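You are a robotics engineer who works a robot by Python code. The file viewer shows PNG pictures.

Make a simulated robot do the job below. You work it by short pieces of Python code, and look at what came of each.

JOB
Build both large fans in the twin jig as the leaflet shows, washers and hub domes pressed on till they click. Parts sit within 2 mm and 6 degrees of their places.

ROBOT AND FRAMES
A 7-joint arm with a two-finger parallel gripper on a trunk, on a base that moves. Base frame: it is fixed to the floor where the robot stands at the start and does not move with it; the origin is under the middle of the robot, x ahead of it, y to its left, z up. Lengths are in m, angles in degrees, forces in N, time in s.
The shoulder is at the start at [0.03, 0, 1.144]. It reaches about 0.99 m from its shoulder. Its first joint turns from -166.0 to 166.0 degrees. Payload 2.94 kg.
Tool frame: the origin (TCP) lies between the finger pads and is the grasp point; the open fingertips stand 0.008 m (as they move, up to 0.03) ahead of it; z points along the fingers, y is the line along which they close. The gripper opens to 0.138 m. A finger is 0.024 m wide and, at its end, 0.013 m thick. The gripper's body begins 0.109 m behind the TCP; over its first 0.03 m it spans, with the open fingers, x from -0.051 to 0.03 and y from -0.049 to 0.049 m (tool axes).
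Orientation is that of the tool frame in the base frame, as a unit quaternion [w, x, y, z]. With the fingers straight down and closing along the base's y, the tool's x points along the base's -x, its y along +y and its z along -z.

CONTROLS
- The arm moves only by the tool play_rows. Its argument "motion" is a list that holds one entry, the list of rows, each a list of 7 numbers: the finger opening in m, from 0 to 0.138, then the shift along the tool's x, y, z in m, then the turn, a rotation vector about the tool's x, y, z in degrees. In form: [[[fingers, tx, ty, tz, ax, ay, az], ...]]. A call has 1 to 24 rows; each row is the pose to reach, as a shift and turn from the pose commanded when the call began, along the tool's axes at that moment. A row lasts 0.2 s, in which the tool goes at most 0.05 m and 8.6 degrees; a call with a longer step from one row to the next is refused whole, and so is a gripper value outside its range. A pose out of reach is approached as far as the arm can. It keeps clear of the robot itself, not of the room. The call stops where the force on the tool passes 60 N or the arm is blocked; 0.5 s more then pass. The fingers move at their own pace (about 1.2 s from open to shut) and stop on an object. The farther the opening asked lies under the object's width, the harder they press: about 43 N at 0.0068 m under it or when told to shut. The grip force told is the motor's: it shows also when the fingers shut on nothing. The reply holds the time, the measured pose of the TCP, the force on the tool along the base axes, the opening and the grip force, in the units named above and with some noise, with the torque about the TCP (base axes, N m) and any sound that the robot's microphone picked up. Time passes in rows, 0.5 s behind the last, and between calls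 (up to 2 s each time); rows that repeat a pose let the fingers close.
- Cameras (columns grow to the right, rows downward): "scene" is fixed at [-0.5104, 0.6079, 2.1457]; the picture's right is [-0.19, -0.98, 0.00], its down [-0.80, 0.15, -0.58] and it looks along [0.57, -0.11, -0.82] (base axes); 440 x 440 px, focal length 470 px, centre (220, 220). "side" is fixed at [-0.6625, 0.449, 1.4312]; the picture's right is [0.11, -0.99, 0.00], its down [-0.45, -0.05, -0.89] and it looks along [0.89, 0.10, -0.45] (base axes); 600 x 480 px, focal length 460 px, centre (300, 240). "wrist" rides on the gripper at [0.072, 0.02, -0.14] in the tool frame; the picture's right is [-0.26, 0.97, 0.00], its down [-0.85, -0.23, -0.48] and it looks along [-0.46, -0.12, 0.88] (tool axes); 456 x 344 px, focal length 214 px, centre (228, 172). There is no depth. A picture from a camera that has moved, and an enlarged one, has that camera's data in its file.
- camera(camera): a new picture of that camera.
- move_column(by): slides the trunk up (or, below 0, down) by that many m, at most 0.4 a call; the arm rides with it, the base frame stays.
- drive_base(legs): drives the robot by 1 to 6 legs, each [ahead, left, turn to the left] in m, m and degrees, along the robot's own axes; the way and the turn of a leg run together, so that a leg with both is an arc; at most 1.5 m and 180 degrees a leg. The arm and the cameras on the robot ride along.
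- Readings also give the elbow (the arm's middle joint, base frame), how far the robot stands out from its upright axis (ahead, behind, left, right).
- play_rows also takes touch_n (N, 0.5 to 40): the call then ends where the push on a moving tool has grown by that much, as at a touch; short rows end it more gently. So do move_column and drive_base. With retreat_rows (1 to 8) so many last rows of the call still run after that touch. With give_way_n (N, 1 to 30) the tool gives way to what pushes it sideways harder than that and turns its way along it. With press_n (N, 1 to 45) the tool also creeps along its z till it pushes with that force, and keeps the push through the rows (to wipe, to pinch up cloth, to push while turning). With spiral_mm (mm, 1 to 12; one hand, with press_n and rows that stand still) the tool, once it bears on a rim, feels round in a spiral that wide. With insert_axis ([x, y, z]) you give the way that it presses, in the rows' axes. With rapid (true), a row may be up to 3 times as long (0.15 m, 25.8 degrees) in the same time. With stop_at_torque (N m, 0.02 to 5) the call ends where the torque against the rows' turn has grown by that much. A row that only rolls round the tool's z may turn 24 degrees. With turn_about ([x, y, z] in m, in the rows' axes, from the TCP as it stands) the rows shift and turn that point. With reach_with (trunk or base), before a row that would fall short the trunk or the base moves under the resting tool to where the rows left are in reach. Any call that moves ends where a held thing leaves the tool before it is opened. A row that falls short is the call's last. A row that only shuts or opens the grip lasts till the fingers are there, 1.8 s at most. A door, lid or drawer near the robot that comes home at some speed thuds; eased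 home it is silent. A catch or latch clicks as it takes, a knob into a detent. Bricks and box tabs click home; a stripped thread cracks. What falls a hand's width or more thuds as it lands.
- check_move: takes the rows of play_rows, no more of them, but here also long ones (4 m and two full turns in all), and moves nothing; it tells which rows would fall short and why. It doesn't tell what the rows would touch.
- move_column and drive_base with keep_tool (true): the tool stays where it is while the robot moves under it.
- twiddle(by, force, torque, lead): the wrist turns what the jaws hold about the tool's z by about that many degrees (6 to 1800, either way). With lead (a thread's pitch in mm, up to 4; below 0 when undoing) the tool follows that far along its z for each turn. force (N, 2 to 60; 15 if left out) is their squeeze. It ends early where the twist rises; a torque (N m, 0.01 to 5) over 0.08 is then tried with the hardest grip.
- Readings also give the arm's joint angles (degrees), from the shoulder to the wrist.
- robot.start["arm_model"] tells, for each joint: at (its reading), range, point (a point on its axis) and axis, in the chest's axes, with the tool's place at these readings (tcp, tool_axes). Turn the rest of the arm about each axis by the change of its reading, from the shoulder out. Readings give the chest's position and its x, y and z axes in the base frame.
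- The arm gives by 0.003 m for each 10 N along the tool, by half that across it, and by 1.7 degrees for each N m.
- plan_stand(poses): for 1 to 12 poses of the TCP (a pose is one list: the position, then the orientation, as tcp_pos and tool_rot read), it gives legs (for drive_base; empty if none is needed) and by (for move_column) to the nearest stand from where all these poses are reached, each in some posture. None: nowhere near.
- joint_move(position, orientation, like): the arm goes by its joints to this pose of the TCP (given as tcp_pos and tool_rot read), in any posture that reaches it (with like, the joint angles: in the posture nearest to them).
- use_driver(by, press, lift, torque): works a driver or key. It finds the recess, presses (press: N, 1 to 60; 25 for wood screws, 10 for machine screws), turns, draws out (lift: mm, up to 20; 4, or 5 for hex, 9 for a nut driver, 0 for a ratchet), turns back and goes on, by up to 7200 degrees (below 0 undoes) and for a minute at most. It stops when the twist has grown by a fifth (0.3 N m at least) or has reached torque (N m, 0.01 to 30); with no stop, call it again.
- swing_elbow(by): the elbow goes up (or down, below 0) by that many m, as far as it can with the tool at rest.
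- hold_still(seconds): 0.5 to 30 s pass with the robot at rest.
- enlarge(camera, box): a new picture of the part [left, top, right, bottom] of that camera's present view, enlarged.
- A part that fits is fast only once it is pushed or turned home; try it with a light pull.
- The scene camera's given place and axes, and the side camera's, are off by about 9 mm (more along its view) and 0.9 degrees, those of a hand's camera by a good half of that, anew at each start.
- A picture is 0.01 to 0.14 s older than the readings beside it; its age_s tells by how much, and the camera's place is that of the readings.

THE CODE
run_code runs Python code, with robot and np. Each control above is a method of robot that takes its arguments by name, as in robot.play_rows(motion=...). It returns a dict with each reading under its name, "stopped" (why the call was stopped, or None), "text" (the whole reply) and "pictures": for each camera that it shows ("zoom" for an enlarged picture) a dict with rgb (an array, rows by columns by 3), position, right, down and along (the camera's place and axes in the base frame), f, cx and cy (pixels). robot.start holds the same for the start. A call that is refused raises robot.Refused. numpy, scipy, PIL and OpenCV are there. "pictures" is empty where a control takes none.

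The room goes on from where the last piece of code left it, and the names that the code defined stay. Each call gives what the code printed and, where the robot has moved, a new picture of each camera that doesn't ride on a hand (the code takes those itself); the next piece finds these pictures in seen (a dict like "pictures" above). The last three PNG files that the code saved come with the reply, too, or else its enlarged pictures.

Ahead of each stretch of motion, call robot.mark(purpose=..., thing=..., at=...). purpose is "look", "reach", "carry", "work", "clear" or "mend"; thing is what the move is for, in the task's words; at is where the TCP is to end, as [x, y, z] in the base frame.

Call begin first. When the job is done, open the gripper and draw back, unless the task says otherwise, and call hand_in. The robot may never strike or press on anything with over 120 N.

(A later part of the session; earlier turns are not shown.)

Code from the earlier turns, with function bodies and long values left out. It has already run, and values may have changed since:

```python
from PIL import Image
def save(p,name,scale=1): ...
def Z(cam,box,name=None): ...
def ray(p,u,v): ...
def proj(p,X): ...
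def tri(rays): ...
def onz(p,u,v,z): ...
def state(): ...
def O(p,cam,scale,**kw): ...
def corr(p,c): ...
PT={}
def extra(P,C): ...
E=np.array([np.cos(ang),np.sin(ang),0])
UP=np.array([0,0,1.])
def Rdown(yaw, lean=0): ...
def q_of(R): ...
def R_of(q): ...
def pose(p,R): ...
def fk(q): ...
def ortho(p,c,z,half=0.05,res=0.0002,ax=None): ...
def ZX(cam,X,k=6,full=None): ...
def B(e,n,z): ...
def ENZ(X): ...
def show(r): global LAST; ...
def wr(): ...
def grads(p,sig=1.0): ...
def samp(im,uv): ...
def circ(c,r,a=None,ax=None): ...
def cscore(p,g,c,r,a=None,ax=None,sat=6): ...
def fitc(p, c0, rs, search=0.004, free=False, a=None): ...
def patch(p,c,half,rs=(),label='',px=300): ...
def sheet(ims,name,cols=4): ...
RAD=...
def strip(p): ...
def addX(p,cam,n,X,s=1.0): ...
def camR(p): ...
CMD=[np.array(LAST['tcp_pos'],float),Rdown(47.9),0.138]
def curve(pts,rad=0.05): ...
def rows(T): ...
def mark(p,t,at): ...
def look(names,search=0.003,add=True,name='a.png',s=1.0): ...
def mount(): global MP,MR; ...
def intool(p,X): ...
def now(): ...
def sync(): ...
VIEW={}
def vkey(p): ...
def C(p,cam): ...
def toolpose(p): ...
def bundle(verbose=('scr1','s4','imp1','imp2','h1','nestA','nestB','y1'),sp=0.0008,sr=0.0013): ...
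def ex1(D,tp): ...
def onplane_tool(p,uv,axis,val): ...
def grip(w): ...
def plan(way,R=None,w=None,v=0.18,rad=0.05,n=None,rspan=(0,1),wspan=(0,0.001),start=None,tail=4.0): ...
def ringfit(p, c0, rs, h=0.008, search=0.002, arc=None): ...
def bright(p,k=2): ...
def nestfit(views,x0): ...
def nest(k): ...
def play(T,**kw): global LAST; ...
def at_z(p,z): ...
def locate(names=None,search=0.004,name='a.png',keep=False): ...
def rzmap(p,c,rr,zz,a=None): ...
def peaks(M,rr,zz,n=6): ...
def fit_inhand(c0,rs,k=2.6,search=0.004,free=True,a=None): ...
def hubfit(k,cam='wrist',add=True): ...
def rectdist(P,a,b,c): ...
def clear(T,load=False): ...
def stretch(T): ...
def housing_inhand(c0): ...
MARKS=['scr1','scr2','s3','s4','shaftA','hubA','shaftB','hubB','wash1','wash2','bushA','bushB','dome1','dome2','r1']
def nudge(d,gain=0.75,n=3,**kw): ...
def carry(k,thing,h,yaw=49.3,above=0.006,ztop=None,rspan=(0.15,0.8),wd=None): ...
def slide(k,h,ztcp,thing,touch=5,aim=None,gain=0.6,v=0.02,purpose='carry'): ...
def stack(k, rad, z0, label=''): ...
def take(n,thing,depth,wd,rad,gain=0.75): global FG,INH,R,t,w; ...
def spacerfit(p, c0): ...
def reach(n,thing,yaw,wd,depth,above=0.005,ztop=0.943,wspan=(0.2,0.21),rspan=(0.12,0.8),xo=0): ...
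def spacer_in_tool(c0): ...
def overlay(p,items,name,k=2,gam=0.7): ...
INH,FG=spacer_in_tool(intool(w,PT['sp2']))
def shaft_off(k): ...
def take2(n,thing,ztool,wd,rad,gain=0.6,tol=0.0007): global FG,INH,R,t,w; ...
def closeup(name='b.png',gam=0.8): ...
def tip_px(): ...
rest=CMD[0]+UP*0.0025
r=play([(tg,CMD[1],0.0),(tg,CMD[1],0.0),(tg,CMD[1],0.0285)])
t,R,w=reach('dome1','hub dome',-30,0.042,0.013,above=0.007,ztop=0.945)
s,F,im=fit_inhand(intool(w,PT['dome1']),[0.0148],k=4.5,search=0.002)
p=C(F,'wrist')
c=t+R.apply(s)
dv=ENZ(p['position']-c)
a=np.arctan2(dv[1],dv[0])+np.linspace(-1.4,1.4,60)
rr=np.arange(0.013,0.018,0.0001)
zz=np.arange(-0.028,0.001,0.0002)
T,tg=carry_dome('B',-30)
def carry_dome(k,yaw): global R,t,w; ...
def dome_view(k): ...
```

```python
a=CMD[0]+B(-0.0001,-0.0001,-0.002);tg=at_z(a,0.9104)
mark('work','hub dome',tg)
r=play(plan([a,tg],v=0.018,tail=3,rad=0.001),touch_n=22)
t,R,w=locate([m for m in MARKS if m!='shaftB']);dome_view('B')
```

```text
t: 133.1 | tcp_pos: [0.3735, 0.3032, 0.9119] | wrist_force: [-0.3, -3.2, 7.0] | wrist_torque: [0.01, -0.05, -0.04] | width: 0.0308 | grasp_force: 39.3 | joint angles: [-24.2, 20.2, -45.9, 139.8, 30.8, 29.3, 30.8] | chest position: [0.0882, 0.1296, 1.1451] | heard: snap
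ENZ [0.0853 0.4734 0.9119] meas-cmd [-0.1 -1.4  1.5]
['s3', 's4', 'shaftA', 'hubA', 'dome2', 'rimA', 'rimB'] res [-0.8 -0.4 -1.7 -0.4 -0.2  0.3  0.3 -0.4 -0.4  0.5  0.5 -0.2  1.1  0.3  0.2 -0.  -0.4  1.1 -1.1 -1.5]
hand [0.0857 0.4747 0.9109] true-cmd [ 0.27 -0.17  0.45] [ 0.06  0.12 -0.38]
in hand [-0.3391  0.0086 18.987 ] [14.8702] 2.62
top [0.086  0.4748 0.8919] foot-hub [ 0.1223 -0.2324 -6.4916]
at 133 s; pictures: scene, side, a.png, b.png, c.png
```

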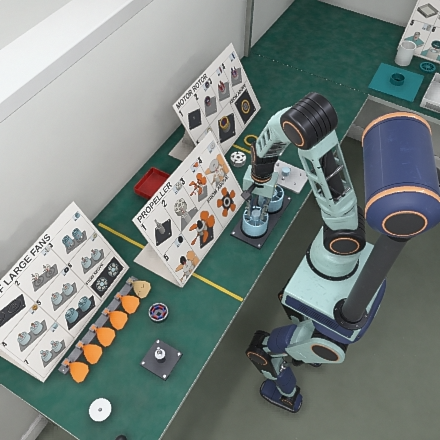

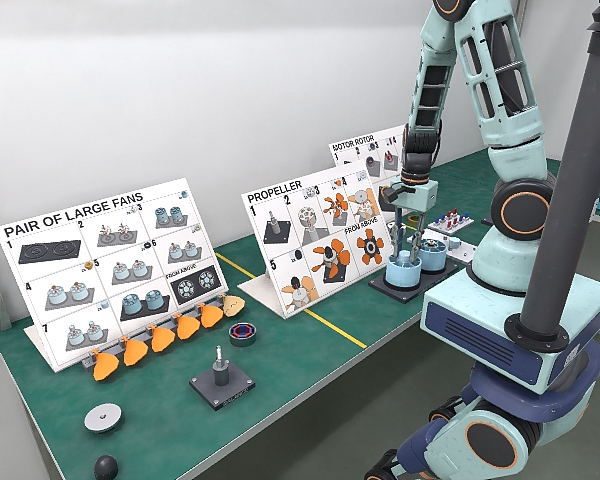

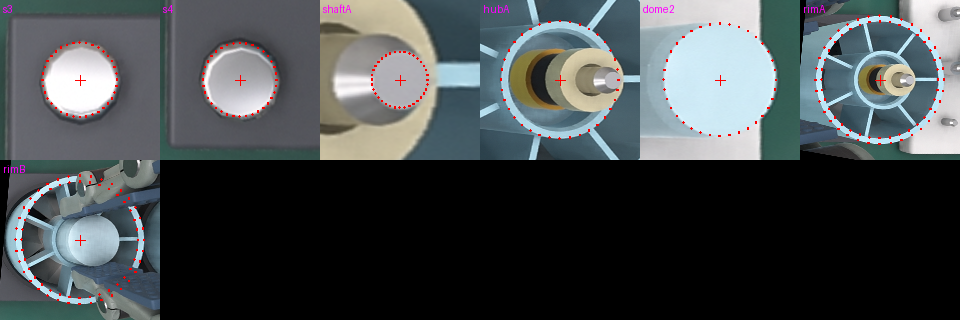

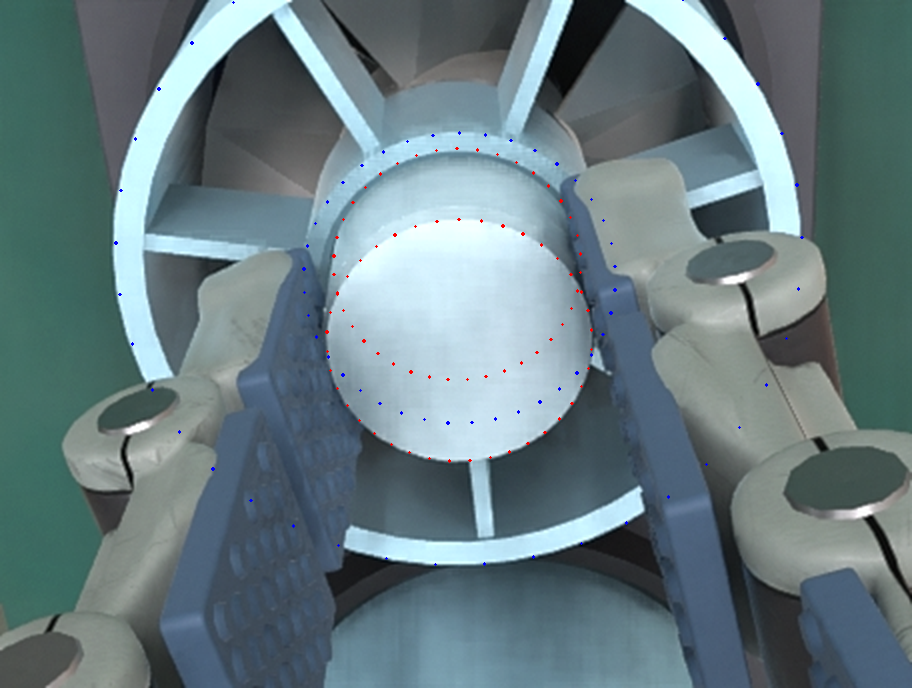

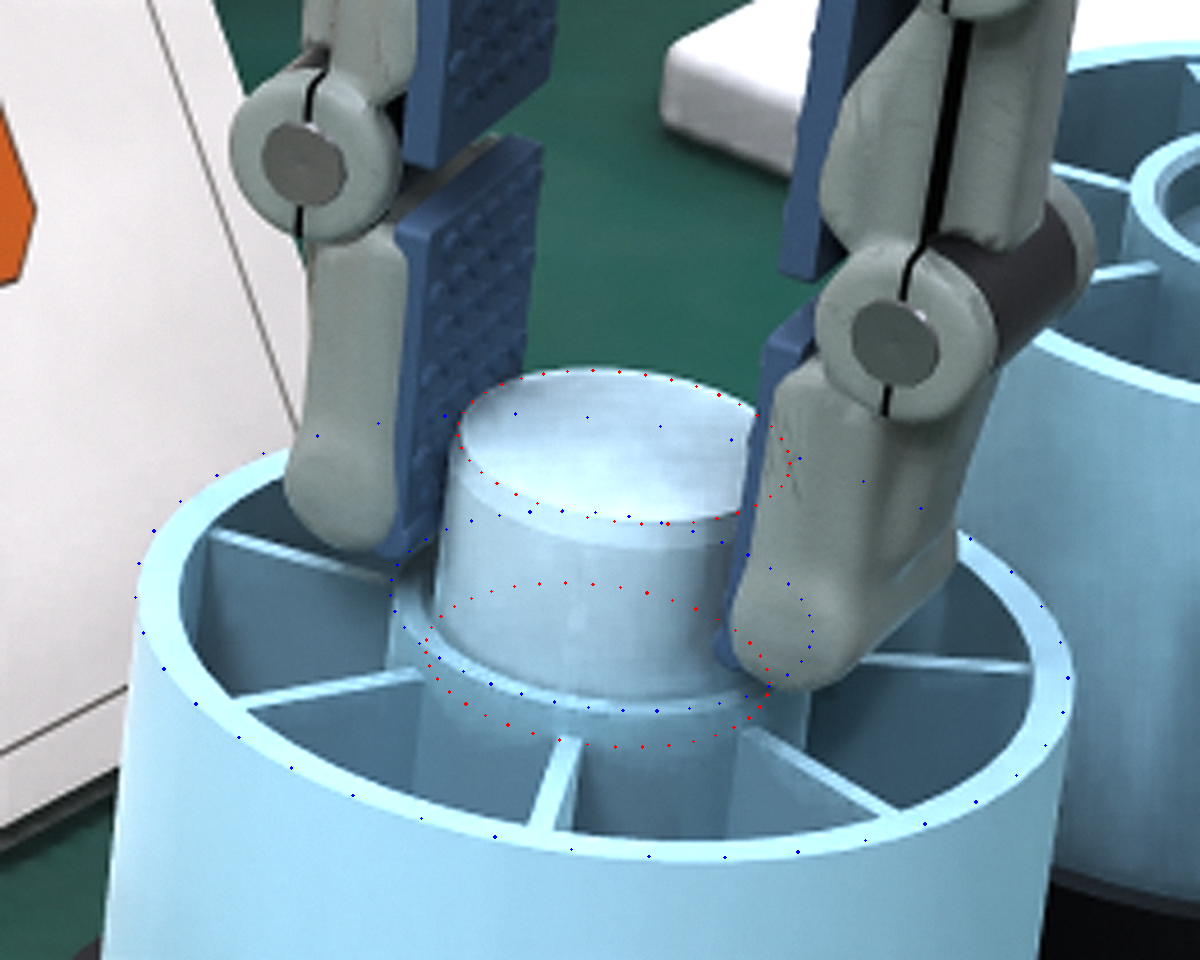

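```python
def pull(k):
    global t,R,w,rest
    z0=t[2];P0=Z('wrist',[165,100,295,198]);S0=ZX('side',PT['rim'+k],9);rest=CMD[0]+UP*0.0023
    tg=rest+UP*0.0025;mark('work','hub dome',tg);r=play(plan([tg],n=3,tail=3))
    P1=Z('wrist',[165,100,295,198]);S1=ZX('side',PT['rim'+k],9)
    Image.fromarray(np.hstack([P0['rgb'],P1['rgb']]).astype(np.uint8)).save('b.png')
    Image.fromarray(np.hstack([S0['rgb'],S1['rgb']]).astype(np.uint8)).save('c.png')
    for S in(S0,S1):
        p=C(S,'side');c0=PT['rim'+k];c,rs,sc=fitc(p,c0,RAD['rim'+k],0.005,True);o=p['position'];d=c-o;X=o+d*((c0-o)[:2]@d[:2])/(d[:2]@d[:2]);print('rim z',round(X[2],4),round(sc,1))
pull('B')
```

```text
t: 133.9 | tcp_pos: [0.3733, 0.3043, 0.9148] | wrist_force: [0.5, 0.0, -1.0] | wrist_torque: [0.03, -0.06, 0.02] | width: 0.0308 | grasp_force: 39.9 | joint angles: [-25.0, 19.9, -46.6, 139.7, 29.9, 29.8, 31.7] | chest position: [0.0885, 0.13, 1.1449]
ENZ [0.0844 0.4742 0.9148] meas-cmd [-1.  -0.7 -0.4]
rim z 0.8726 3.8
rim z 0.8744 3.7
at 134 s; pictures: scene, side, b.png, c.png
```

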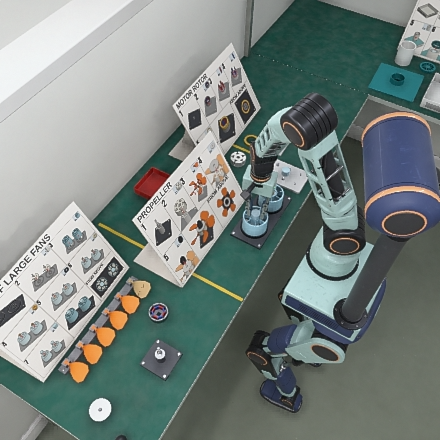

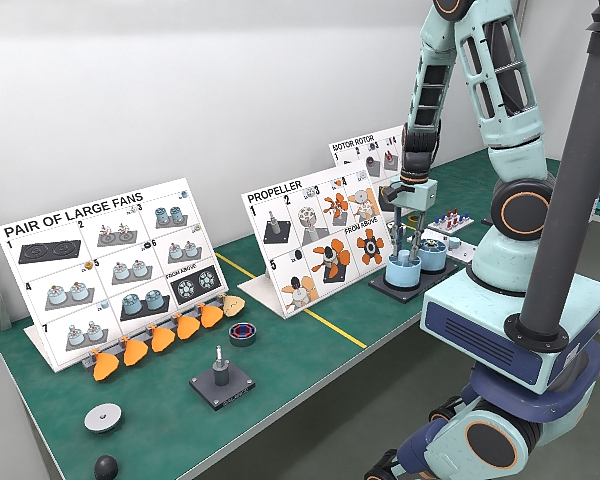

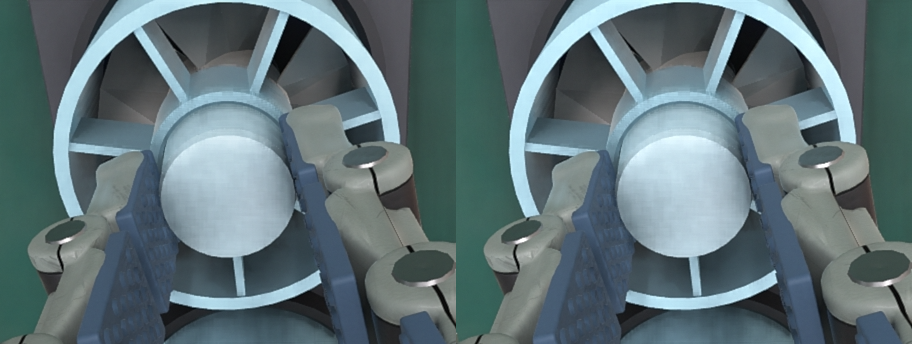

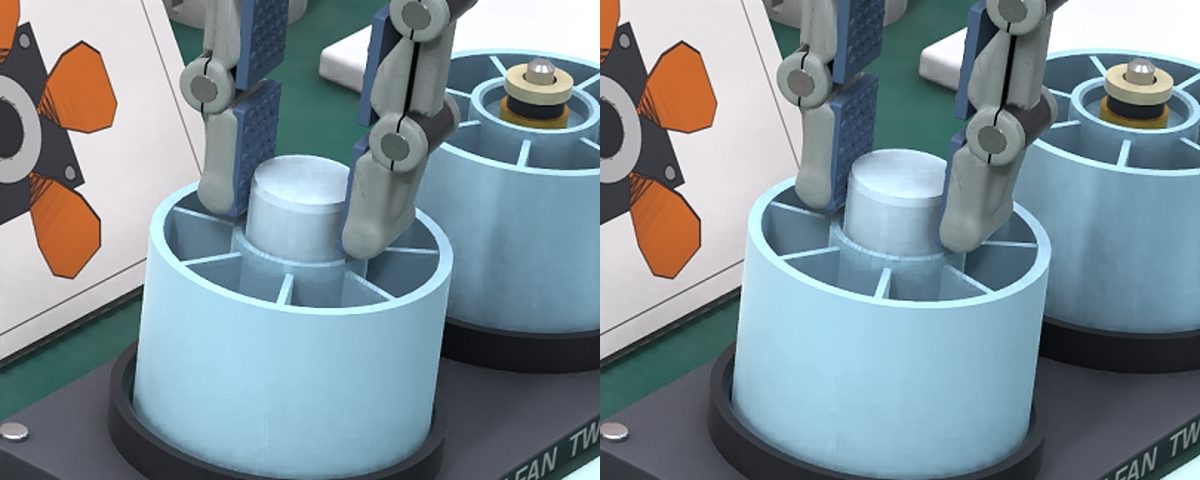

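```python
tg=rest-UP*0.0007-E*0.0003;mark('clear','hub dome',tg)
r=play([(tg,CMD[1],CMD[2]),(tg,CMD[1],CMD[2]),(tg,CMD[1],0.041)])
assert r['width']>0.038
MARKS.remove('shaftB')
t,R,w=reach('dome2','hub dome',-40.7,0.041,0.012,above=0.007,ztop=0.95)
save(ZX('side',(PT['rimB']+PT['dome2'])/2,6),'c.png',1.5)
take('dome2','hub dome',0.012,0.02,[0.0148],gain=0.7)
```

```text
t: 134.8 | tcp_pos: [0.3741, 0.3035, 0.9129] | wrist_force: [-1.4, 0.1, -0.5] | mean force: [-0.39, 0.05, 0.14] | wrist_torque: [-0.01, 0.01, 0.02] | width: 0.0405 | grasp_force: 0.1 | joint angles: [-24.5, 20.2, -46.1, 139.7, 30.5, 29.5, 31.2] | chest position: [0.0885, 0.13, 1.145]
ENZ [0.0856 0.4741 0.9129] meas-cmd [ 0.4 -0.8  0.9]
t: 138.0 | tcp_pos: [0.5921, 0.1346, 0.8582] | wrist_force: [-0.3, 0.3, -0.7] | wrist_torque: [0.0, -0.03, 0.02] | width: 0.0405 | grasp_force: 0.1 | joint angles: [20.1, 47.6, -39.4, 105.5, 43.5, 43.2, 4.7] | chest position: [0.0885, 0.13, 1.1446]
ENZ [0.361  0.4883 0.8582] meas-cmd [-1.3 -0.   0.2]
['scr2', 'dome2', 'r1'] res [ 0.2  0.2 -0.2 -0.1  0.2  0.6 -0.4  0.1 -0.1  0.1  0.5  0.2]
hand [0.3619 0.4884 0.857 ] true-cmd [-0.4   0.11 -1.01] [0.09 0.09 0.11]
dome2 in tool [-0.4329 -0.1465 24.5861]
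t: 139.3 | tcp_pos: [0.5929, 0.1337, 0.8527] | wrist_force: [-0.1, -1.0, 0.5] | wrist_torque: [-0.05, 0.03, -0.01] | width: 0.0305 | grasp_force: 42.1 | joint angles: [20.5, 48.2, -38.8, 105.4, 44.0, 42.6, 4.4] | chest position: [0.0885, 0.13, 1.1446]
ENZ [0.3622 0.4881 0.8527] meas-cmd [-0.4 -0.1  0.7]
['scr2'] res [ 0.  -0.4  0.3 -0.1  0.1  0.1 -1.9 -0.9]
hand [0.3624 0.4881 0.8509] true-cmd [-0.2  -0.09 -1.12] [0.16 0.11 0.03]
was [ 0.0375  0.1126 18.49  ]
in hand [-0.4439 -0.0292 18.4886] [14.8483] 1.85
at 139 s; pictures: scene, side, c.png, a.png, b.png
```

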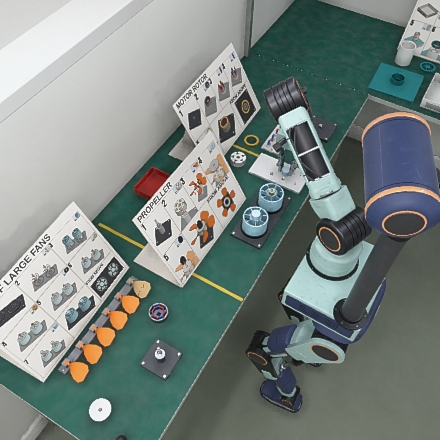

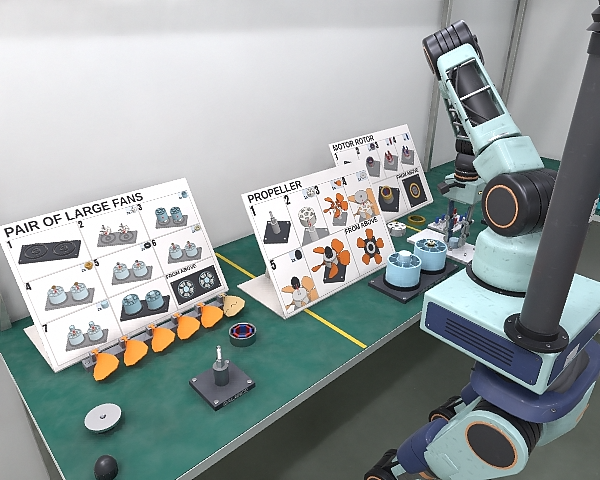

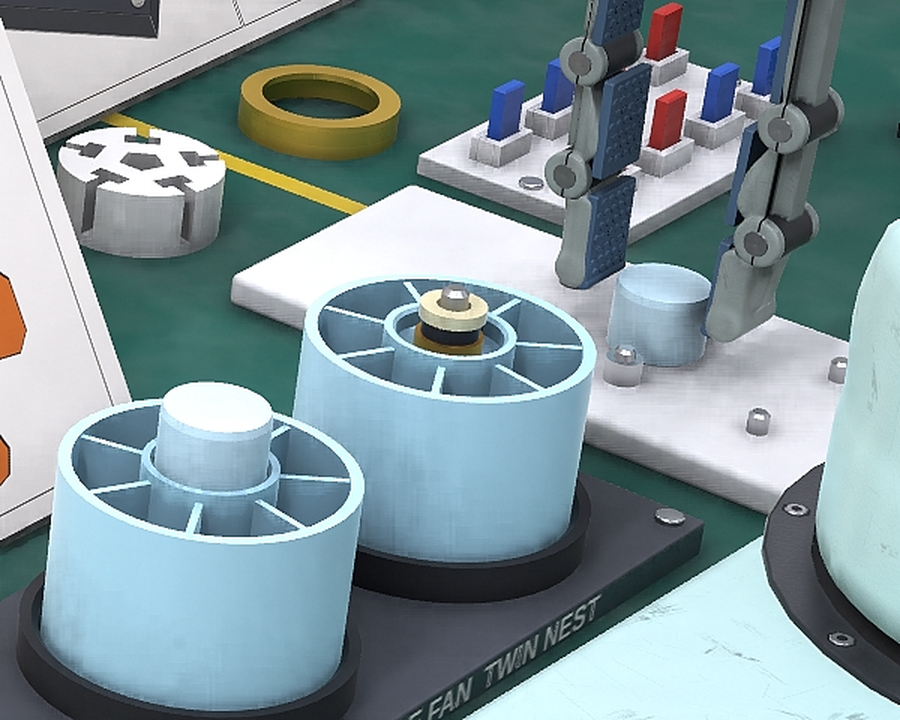

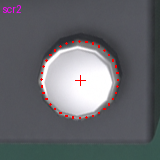

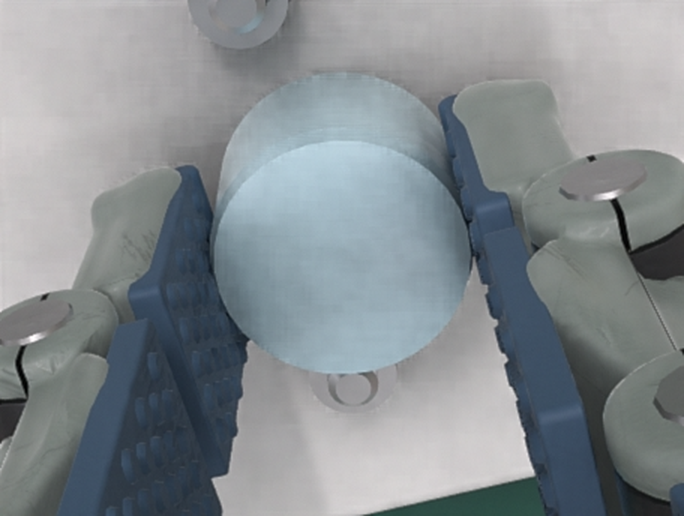

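```python
def fixed_fit(X,rad,search=0.003):
    rays=[]
    for cam in('side','scene'):
        p=C(ZX(cam,X),cam);c,rs,sc=fitc(p,X,rad,search,True);d=c-p['position'];rays.append((p['position'],d/np.linalg.norm(d)));print(' ',cam,ENZ(c),round(sc/len(rs),1))
    return tri(rays)[0]
for k in 'AB': print(k,ENZ(fixed_fit(PT['rim'+k],RAD['rim'+k])),ENZ(PT['rim'+k]))
carry_dome('A',-40.7)
```

```text
side [0.2049 0.4746 0.8728] 2.6
  scene [0.2048 0.4745 0.8728] 3.1
A [0.2047 0.4744 0.873 ] [0.2047 0.4749 0.8728]
  side [0.085  0.4748 0.8729] 2.4
  scene [0.0848 0.4746 0.8729] 3.1
B [0.0847 0.4745 0.8731] [0.0858 0.475  0.8729]
t: 142.1 | tcp_pos: [0.4644, 0.2263, 0.9274] | wrist_force: [-0.3, -0.1, -0.7] | wrist_torque: [0.01, 0.06, -0.02] | width: 0.0305 | grasp_force: 42.2 | joint angles: [-7.7, 26.1, -49.9, 129.1, 33.3, 38.2, 22.0] | chest position: [0.0885, 0.1299, 1.1448]
ENZ [0.2044 0.4745 0.9274] meas-cmd [ 0.1 -0.4 -0.9]
['scr1', 'rimA'] res [ 2.3 -3.7 -0.3  0.5  0.6  0.6 -0.2  1.8 -1.7 -0.6]
hand [0.2031 0.4751 0.9286] true-cmd [-1.2   0.21  0.3 ] [0.2  0.14 0.04]
in hand [-0.5312 -0.0267 18.4884] [14.8873] 2.35
top [0.2036 0.4751 0.9101] foot-hub [-1.214   0.3627 11.801 ]
at 142 s; pictures: scene, side, a.png, b.png, c.png
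```

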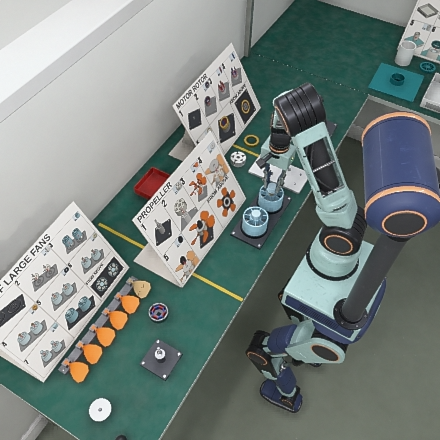

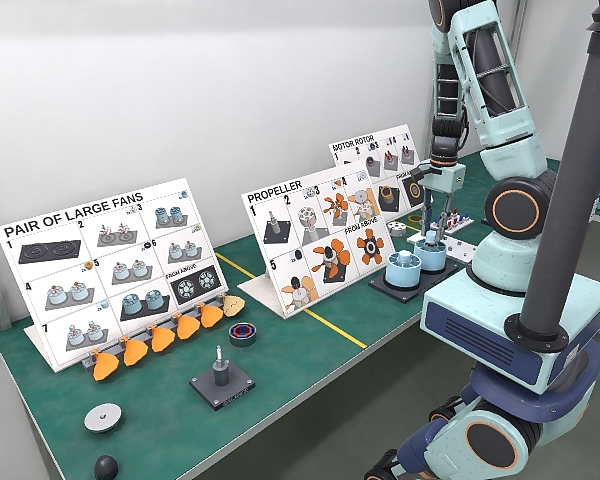

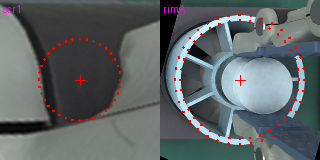

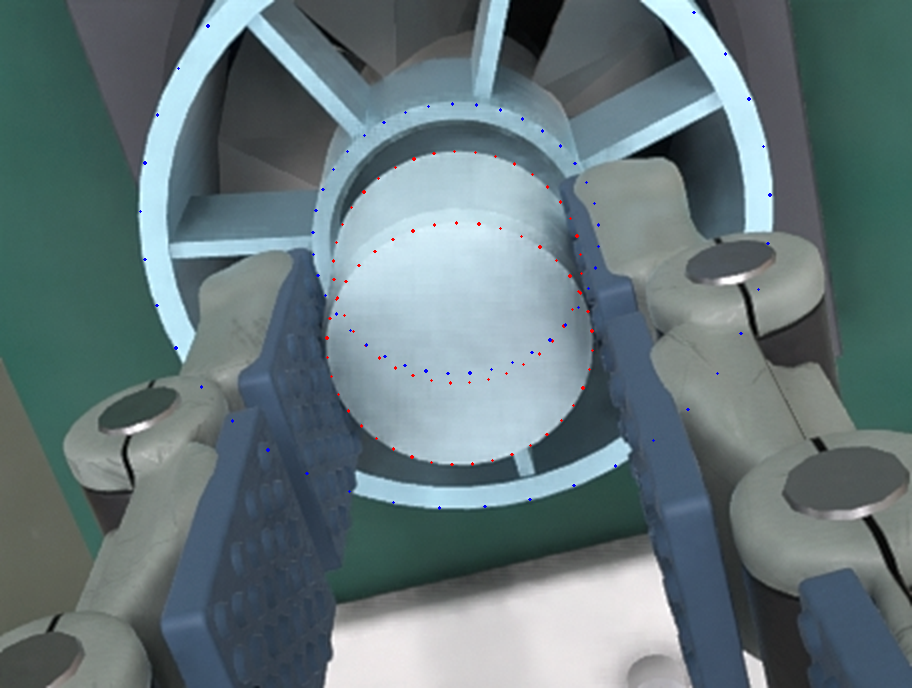

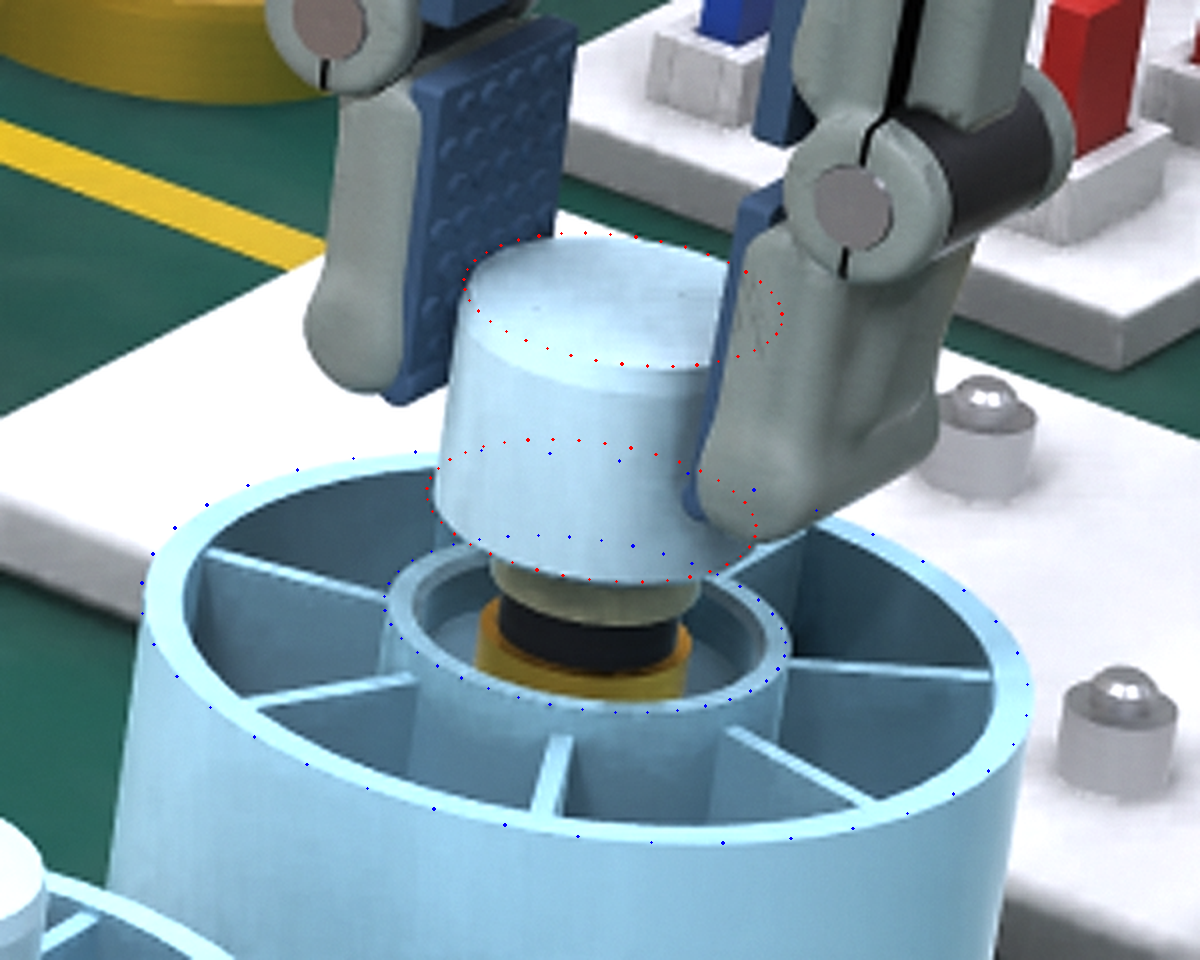

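```python
PT['rimA']=B(0.2048,0.47455,0.8728);PT['hubA']=PT['rimA']+UP*0.002
VIEW.pop(vkey(w),None)
t,R,w=locate(['rimA'])
rim,_=housing_inhand(intool(w,PT['rimA']))
I2,F,im=fit_inhand(INH,[0.0148],k=3.5,search=0.002)
print('wrist: top-rim',ENZ(R.apply(I2-rim))*1000, 'by locate',ENZ(t+R.apply(I2)-PT['rimA'])*1000)
X=fixed_fit(t+R.apply(I2),[0.01485],0.002);print('fixed: top-rim',ENZ(X-PT['rimA'])*1000)
```

```text
['rimA'] res [ 0.3 -0.3  0.3  0.3  0.   1.4 -1.5 -0.2]
hand [0.2034 0.4746 0.9284] true-cmd [-0.92 -0.32  0.09] [0.19 0.13 0.02]
in hand [-1.134  -0.2247 54.3258] [42.0463 38.3208 19.0684] 5.6
in hand [-0.5333 -0.0196 18.4885] [14.8897] 2.36
wrist: top-rim [-0.5196  0.0866 35.8391] by locate [-0.9099  0.0654 37.1079]
  side [0.2038 0.4749 0.9099] 1.4
  scene [0.2035 0.475  0.9099] 1.9
fixed: top-rim [-1.1946  0.3634 37.135 ]
at 142 s; pictures: a.png
```

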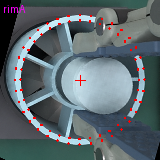

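```python
a=CMD[0]+B(0,-0.0004,-0.002);tg=at_z(a,0.9099)
mark('work','hub dome',tg)
r=play(plan([a,tg],v=0.018,tail=3,rad=0.001),touch_n=22)
t,R,w=locate(['rimA']);dome_view('A')
```

```text
t: 144.0 | tcp_pos: [0.4648, 0.2261, 0.9125] | wrist_force: [1.2, -1.9, 5.9] | wrist_torque: [0.01, 0.09, 0.04] | width: 0.0305 | grasp_force: 42.1 | joint angles: [-4.9, 28.4, -46.8, 129.3, 36.4, 35.9, 19.4] | chest position: [0.0881, 0.1298, 1.1449] | heard: snap
ENZ [0.2048 0.4746 0.9125] meas-cmd [0.5 0.1 2.6]
['rimA'] res [ 0.1 -0.1  0.1  0.1  0.   0.5 -0.5 -0.1]
hand [0.2043 0.4744 0.911 ] true-cmd [ 0.03 -0.08  1.09] [0.19 0.08 0.13]
in hand [-0.5231 -0.0138 18.4886] [14.8948] 2.51
top [0.2048 0.4745 0.8925] foot-hub [ 0.0095 -0.0127 -5.8005]
at 144 s; pictures: scene, side, a.png, b.png, c.png
```

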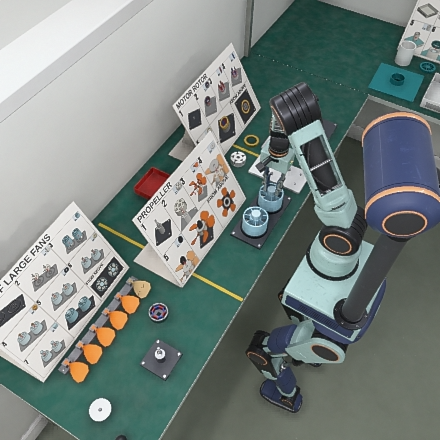

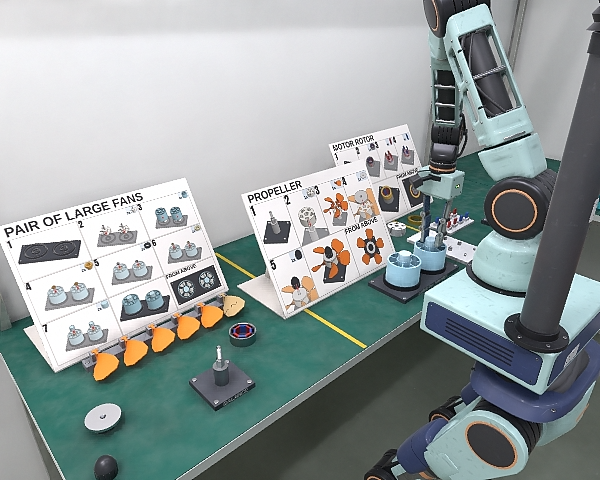

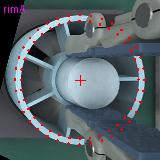

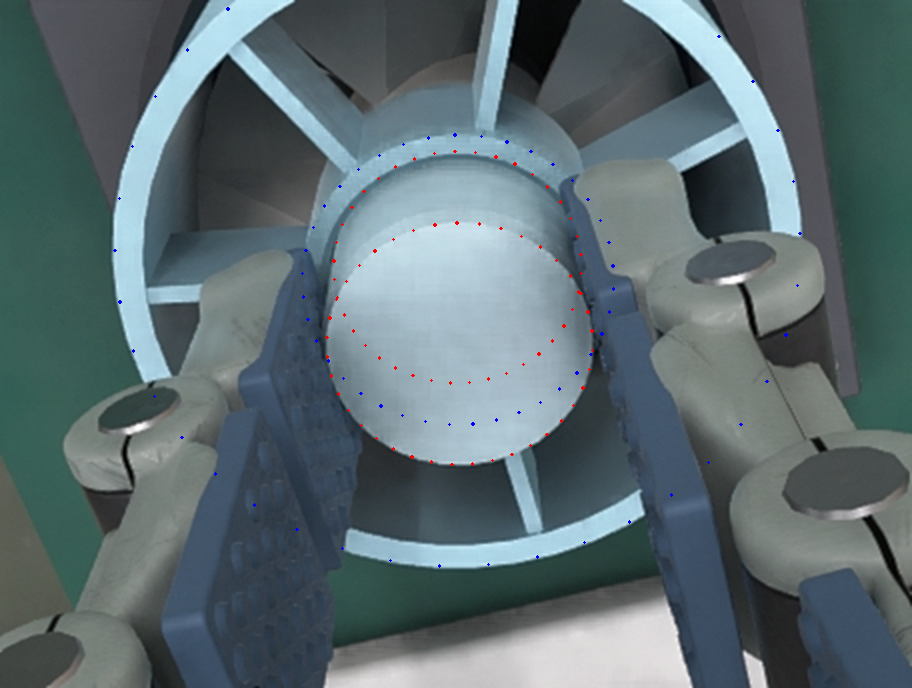

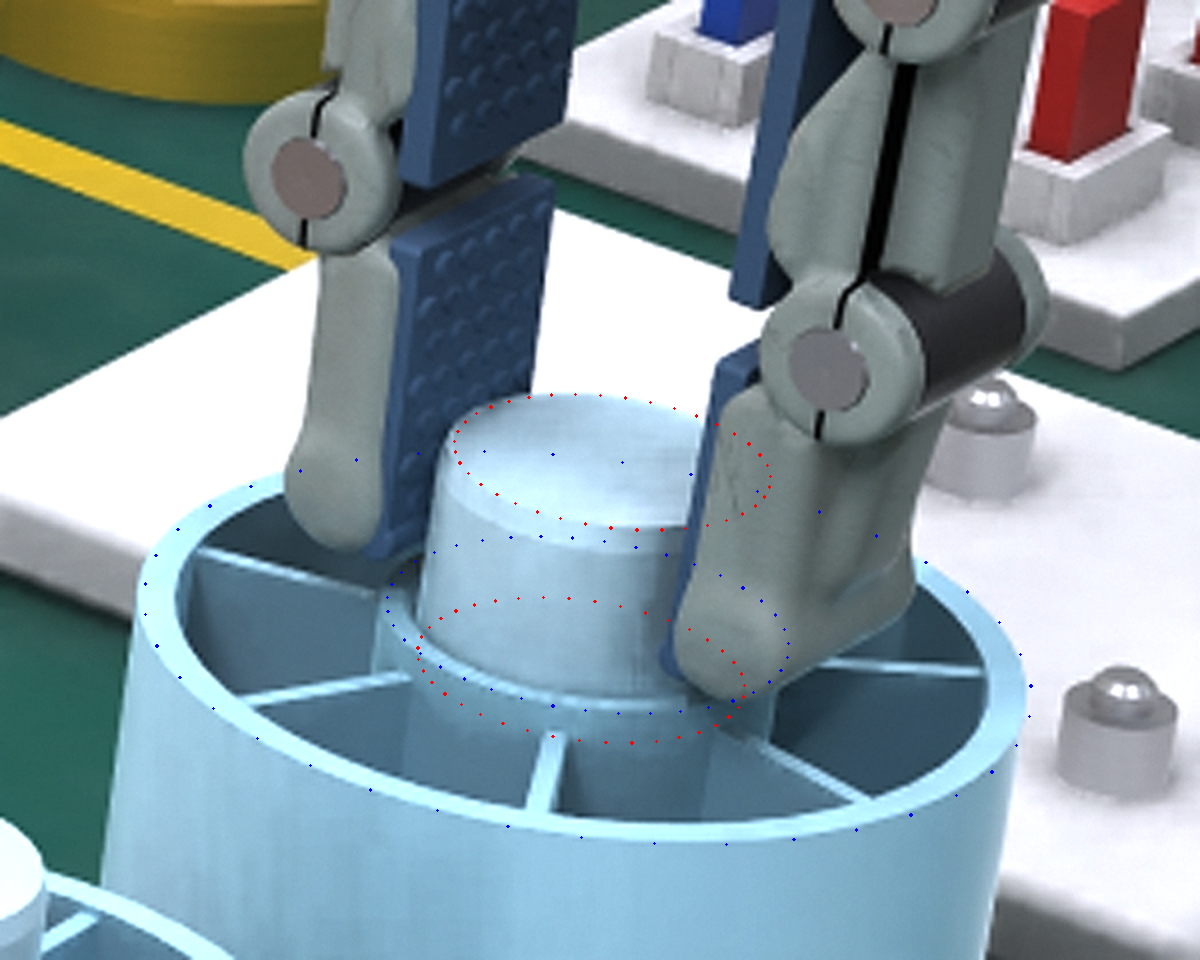

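```python
pull('A')
print(ENZ(fixed_fit(PT['rimA']+UP*0.002,RAD['rimA'])),ENZ(nest('A')))
```

```text
t: 144.7 | tcp_pos: [0.4642, 0.2274, 0.9142] | wrist_force: [1.3, -0.7, -1.7] | wrist_torque: [-0.07, -0.13, 0.0] | width: 0.0305 | grasp_force: 42.0 | joint angles: [-5.7, 27.8, -47.4, 129.6, 35.7, 35.9, 20.1] | chest position: [0.0885, 0.1299, 1.1447]
ENZ [0.2035 0.4752 0.9142] meas-cmd [-0.8  0.7 -0.5]
rim z 0.873 3.8
rim z 0.8751 3.7
  side [0.2051 0.4756 0.8748] 2.0
  scene [0.2042 0.475  0.8748] 2.4
[0.2036 0.4748 0.8756] [0.2052 0.475  0.8087]
at 145 s; pictures: scene, side, b.png, c.png
```

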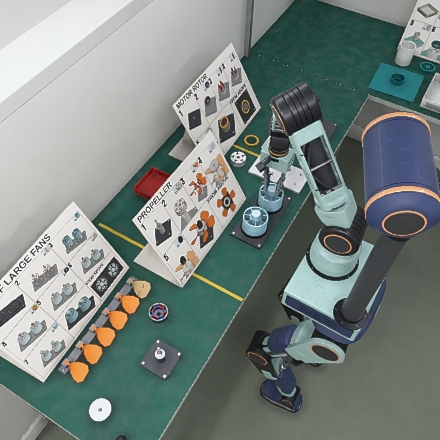

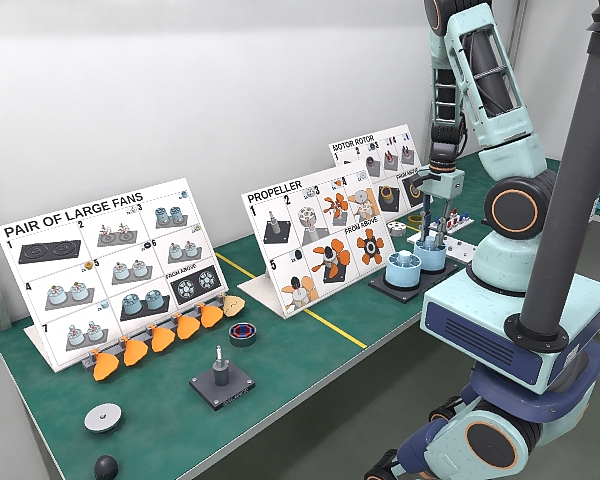

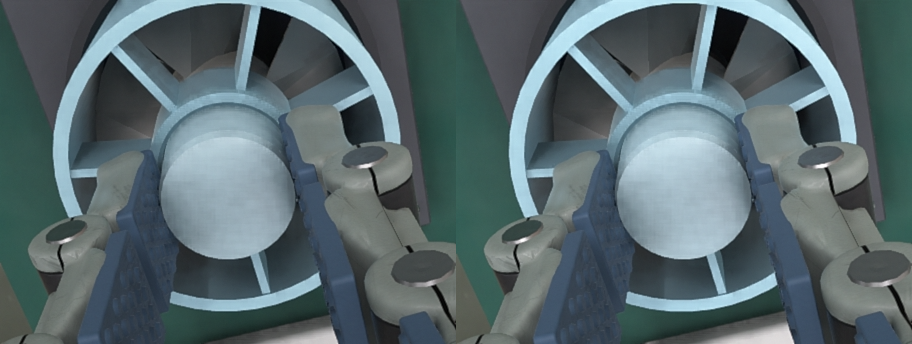

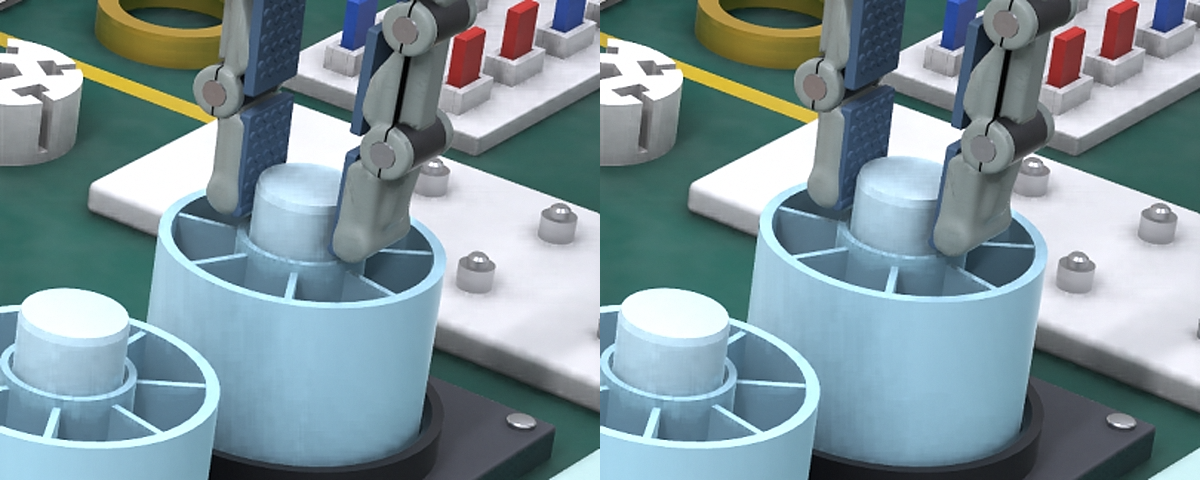

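```python
tg=rest-UP*0.0008+E*0.0006;end=B(0.17,0.455,1.07);mark('clear','hub dome',end)
r=play([(tg,CMD[1],CMD[2]),(tg,CMD[1],CMD[2]),(tg,CMD[1],0.044)])
assert r['width']>0.04
r=play(plan([at_z(CMD[0],0.99),end],w=0.08,rad=0.03,v=0.18,wspan=(0.1,0.11)))
w=wr();save(w,'a.png',2)
for k in 'AB':
    X=fixed_fit(at_z(nest(k),0.8729),RAD['rim'+k]);D=fixed_fit(at_z(nest(k),0.8924),[0.01485])
    print(k,'rim-nest',ENZ(X-nest(k))*1000,'dome-nest',ENZ(D-nest(k))*1000)
mid=(nest('A')+nest('B'))/2
save(ZX('side',mid+UP*0.04,5.5),'b.png',1.5)
p=C(Z('wrist',[120,0,340,166]),'wrist');Image.fromarray(ortho(p,mid,0.873,0.125,0.00025)[250:750]).save('c.png')
```

```text
t: 145.6 | tcp_pos: [0.4635, 0.2264, 0.9122] | wrist_force: [0.3, 1.3, -0.2] | mean force: [-0.05, 0.04, -0.24] | wrist_torque: [0.02, 0.0, 0.02] | width: 0.0444 | grasp_force: 0.1 | joint angles: [-5.3, 28.0, -46.9, 129.7, 36.2, 35.7, 19.7] | chest position: [0.0885, 0.13, 1.1448]
ENZ [0.2036 0.4739 0.9122] meas-cmd [-1.3 -0.5  0.8]
t: 147.5 | tcp_pos: [0.4263, 0.2338, 1.0689] | wrist_force: [0.7, -0.4, 0.0] | wrist_torque: [-0.01, -0.01, -0.01] | width: 0.0804 | grasp_force: 0.1 | joint angles: [-37.6, -7.5, -66.8, 126.3, -8.3, 56.8, 64.0] | chest position: [0.0886, 0.1301, 1.145]
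ENZ [0.1706 0.4553 1.0689] meas-cmd [ 0.6  0.3 -1.1]
  side [0.2047 0.4748 0.8729] 2.2
  scene [0.2046 0.4747 0.8729] 3.1
  side [0.2049 0.475  0.8924] 1.3
  scene [0.2045 0.4746 0.8924] 2.7
A rim-nest [-0.7233 -0.256  64.2575] dome-nest [-1.0191 -0.4126 84.0704]
  side [0.0849 0.4747 0.8729] 2.4
  scene [0.0848 0.4746 0.8729] 3.1
  side [0.0852 0.4748 0.8924] 2.6
  scene [0.0848 0.4746 0.8924] 2.7
B rim-nest [-0.3255 -0.8686 64.3067] dome-nest [-0.4507 -0.9534 84.0337]
at 148 s; pictures: scene, side, a.png, b.png, c.png
```

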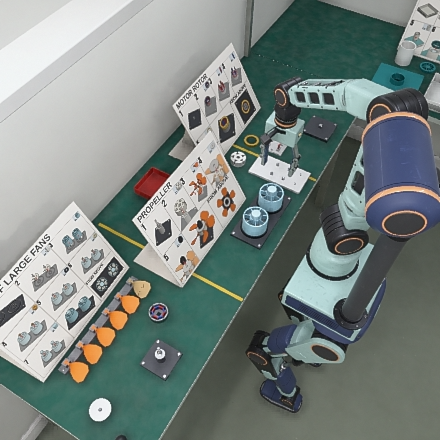

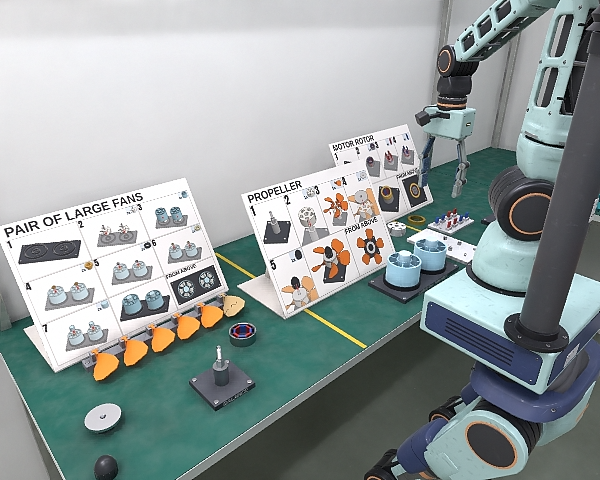

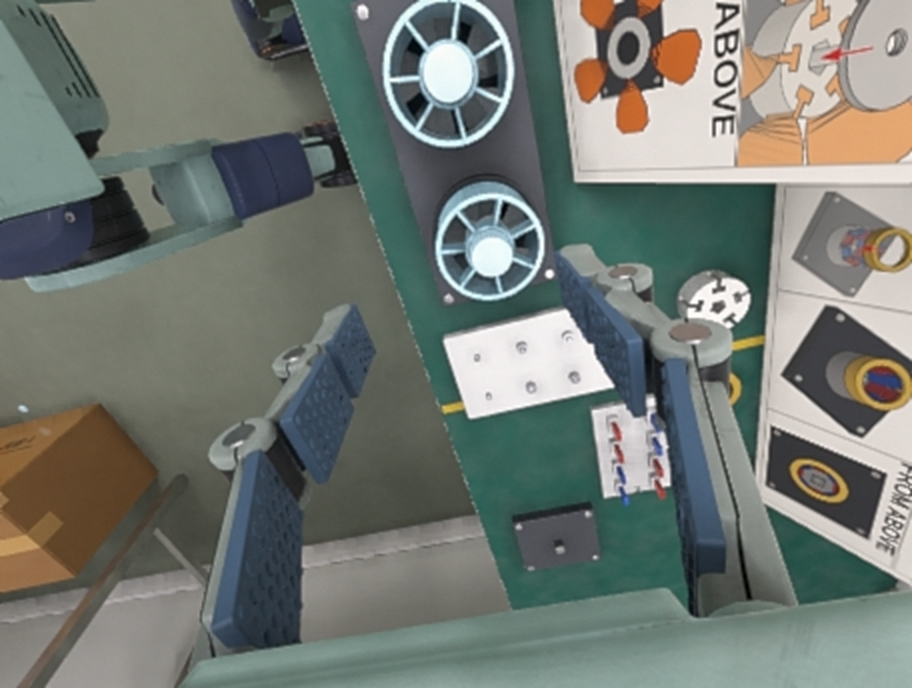

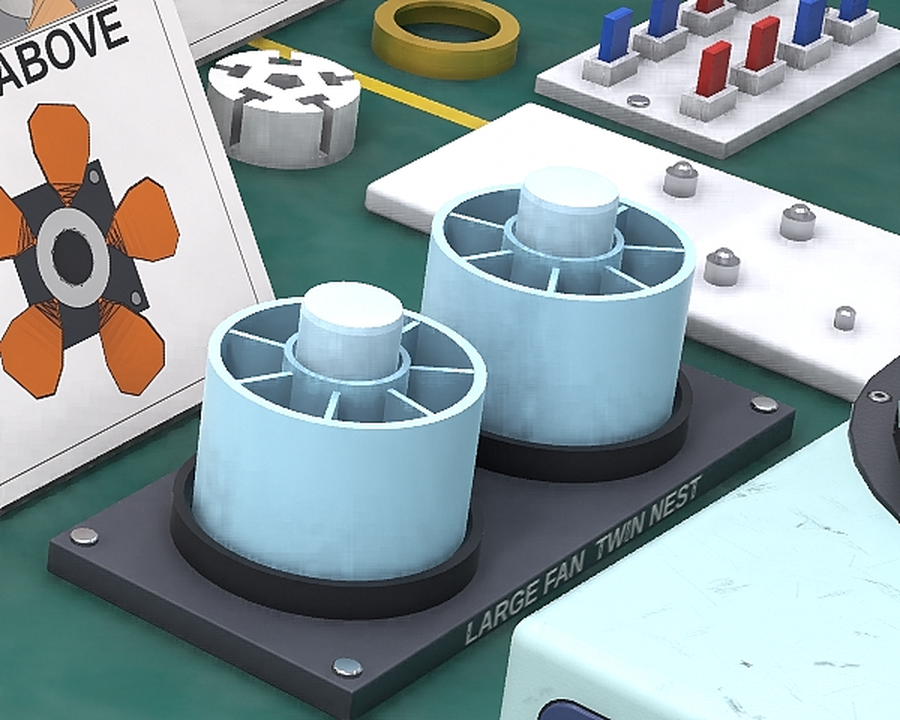

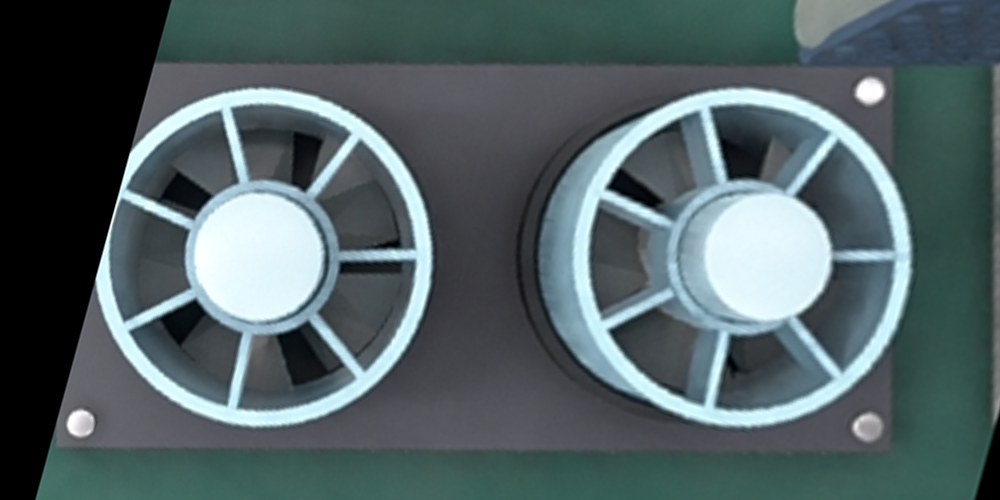

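Request:
hand_in()

```text
Handed in.
```

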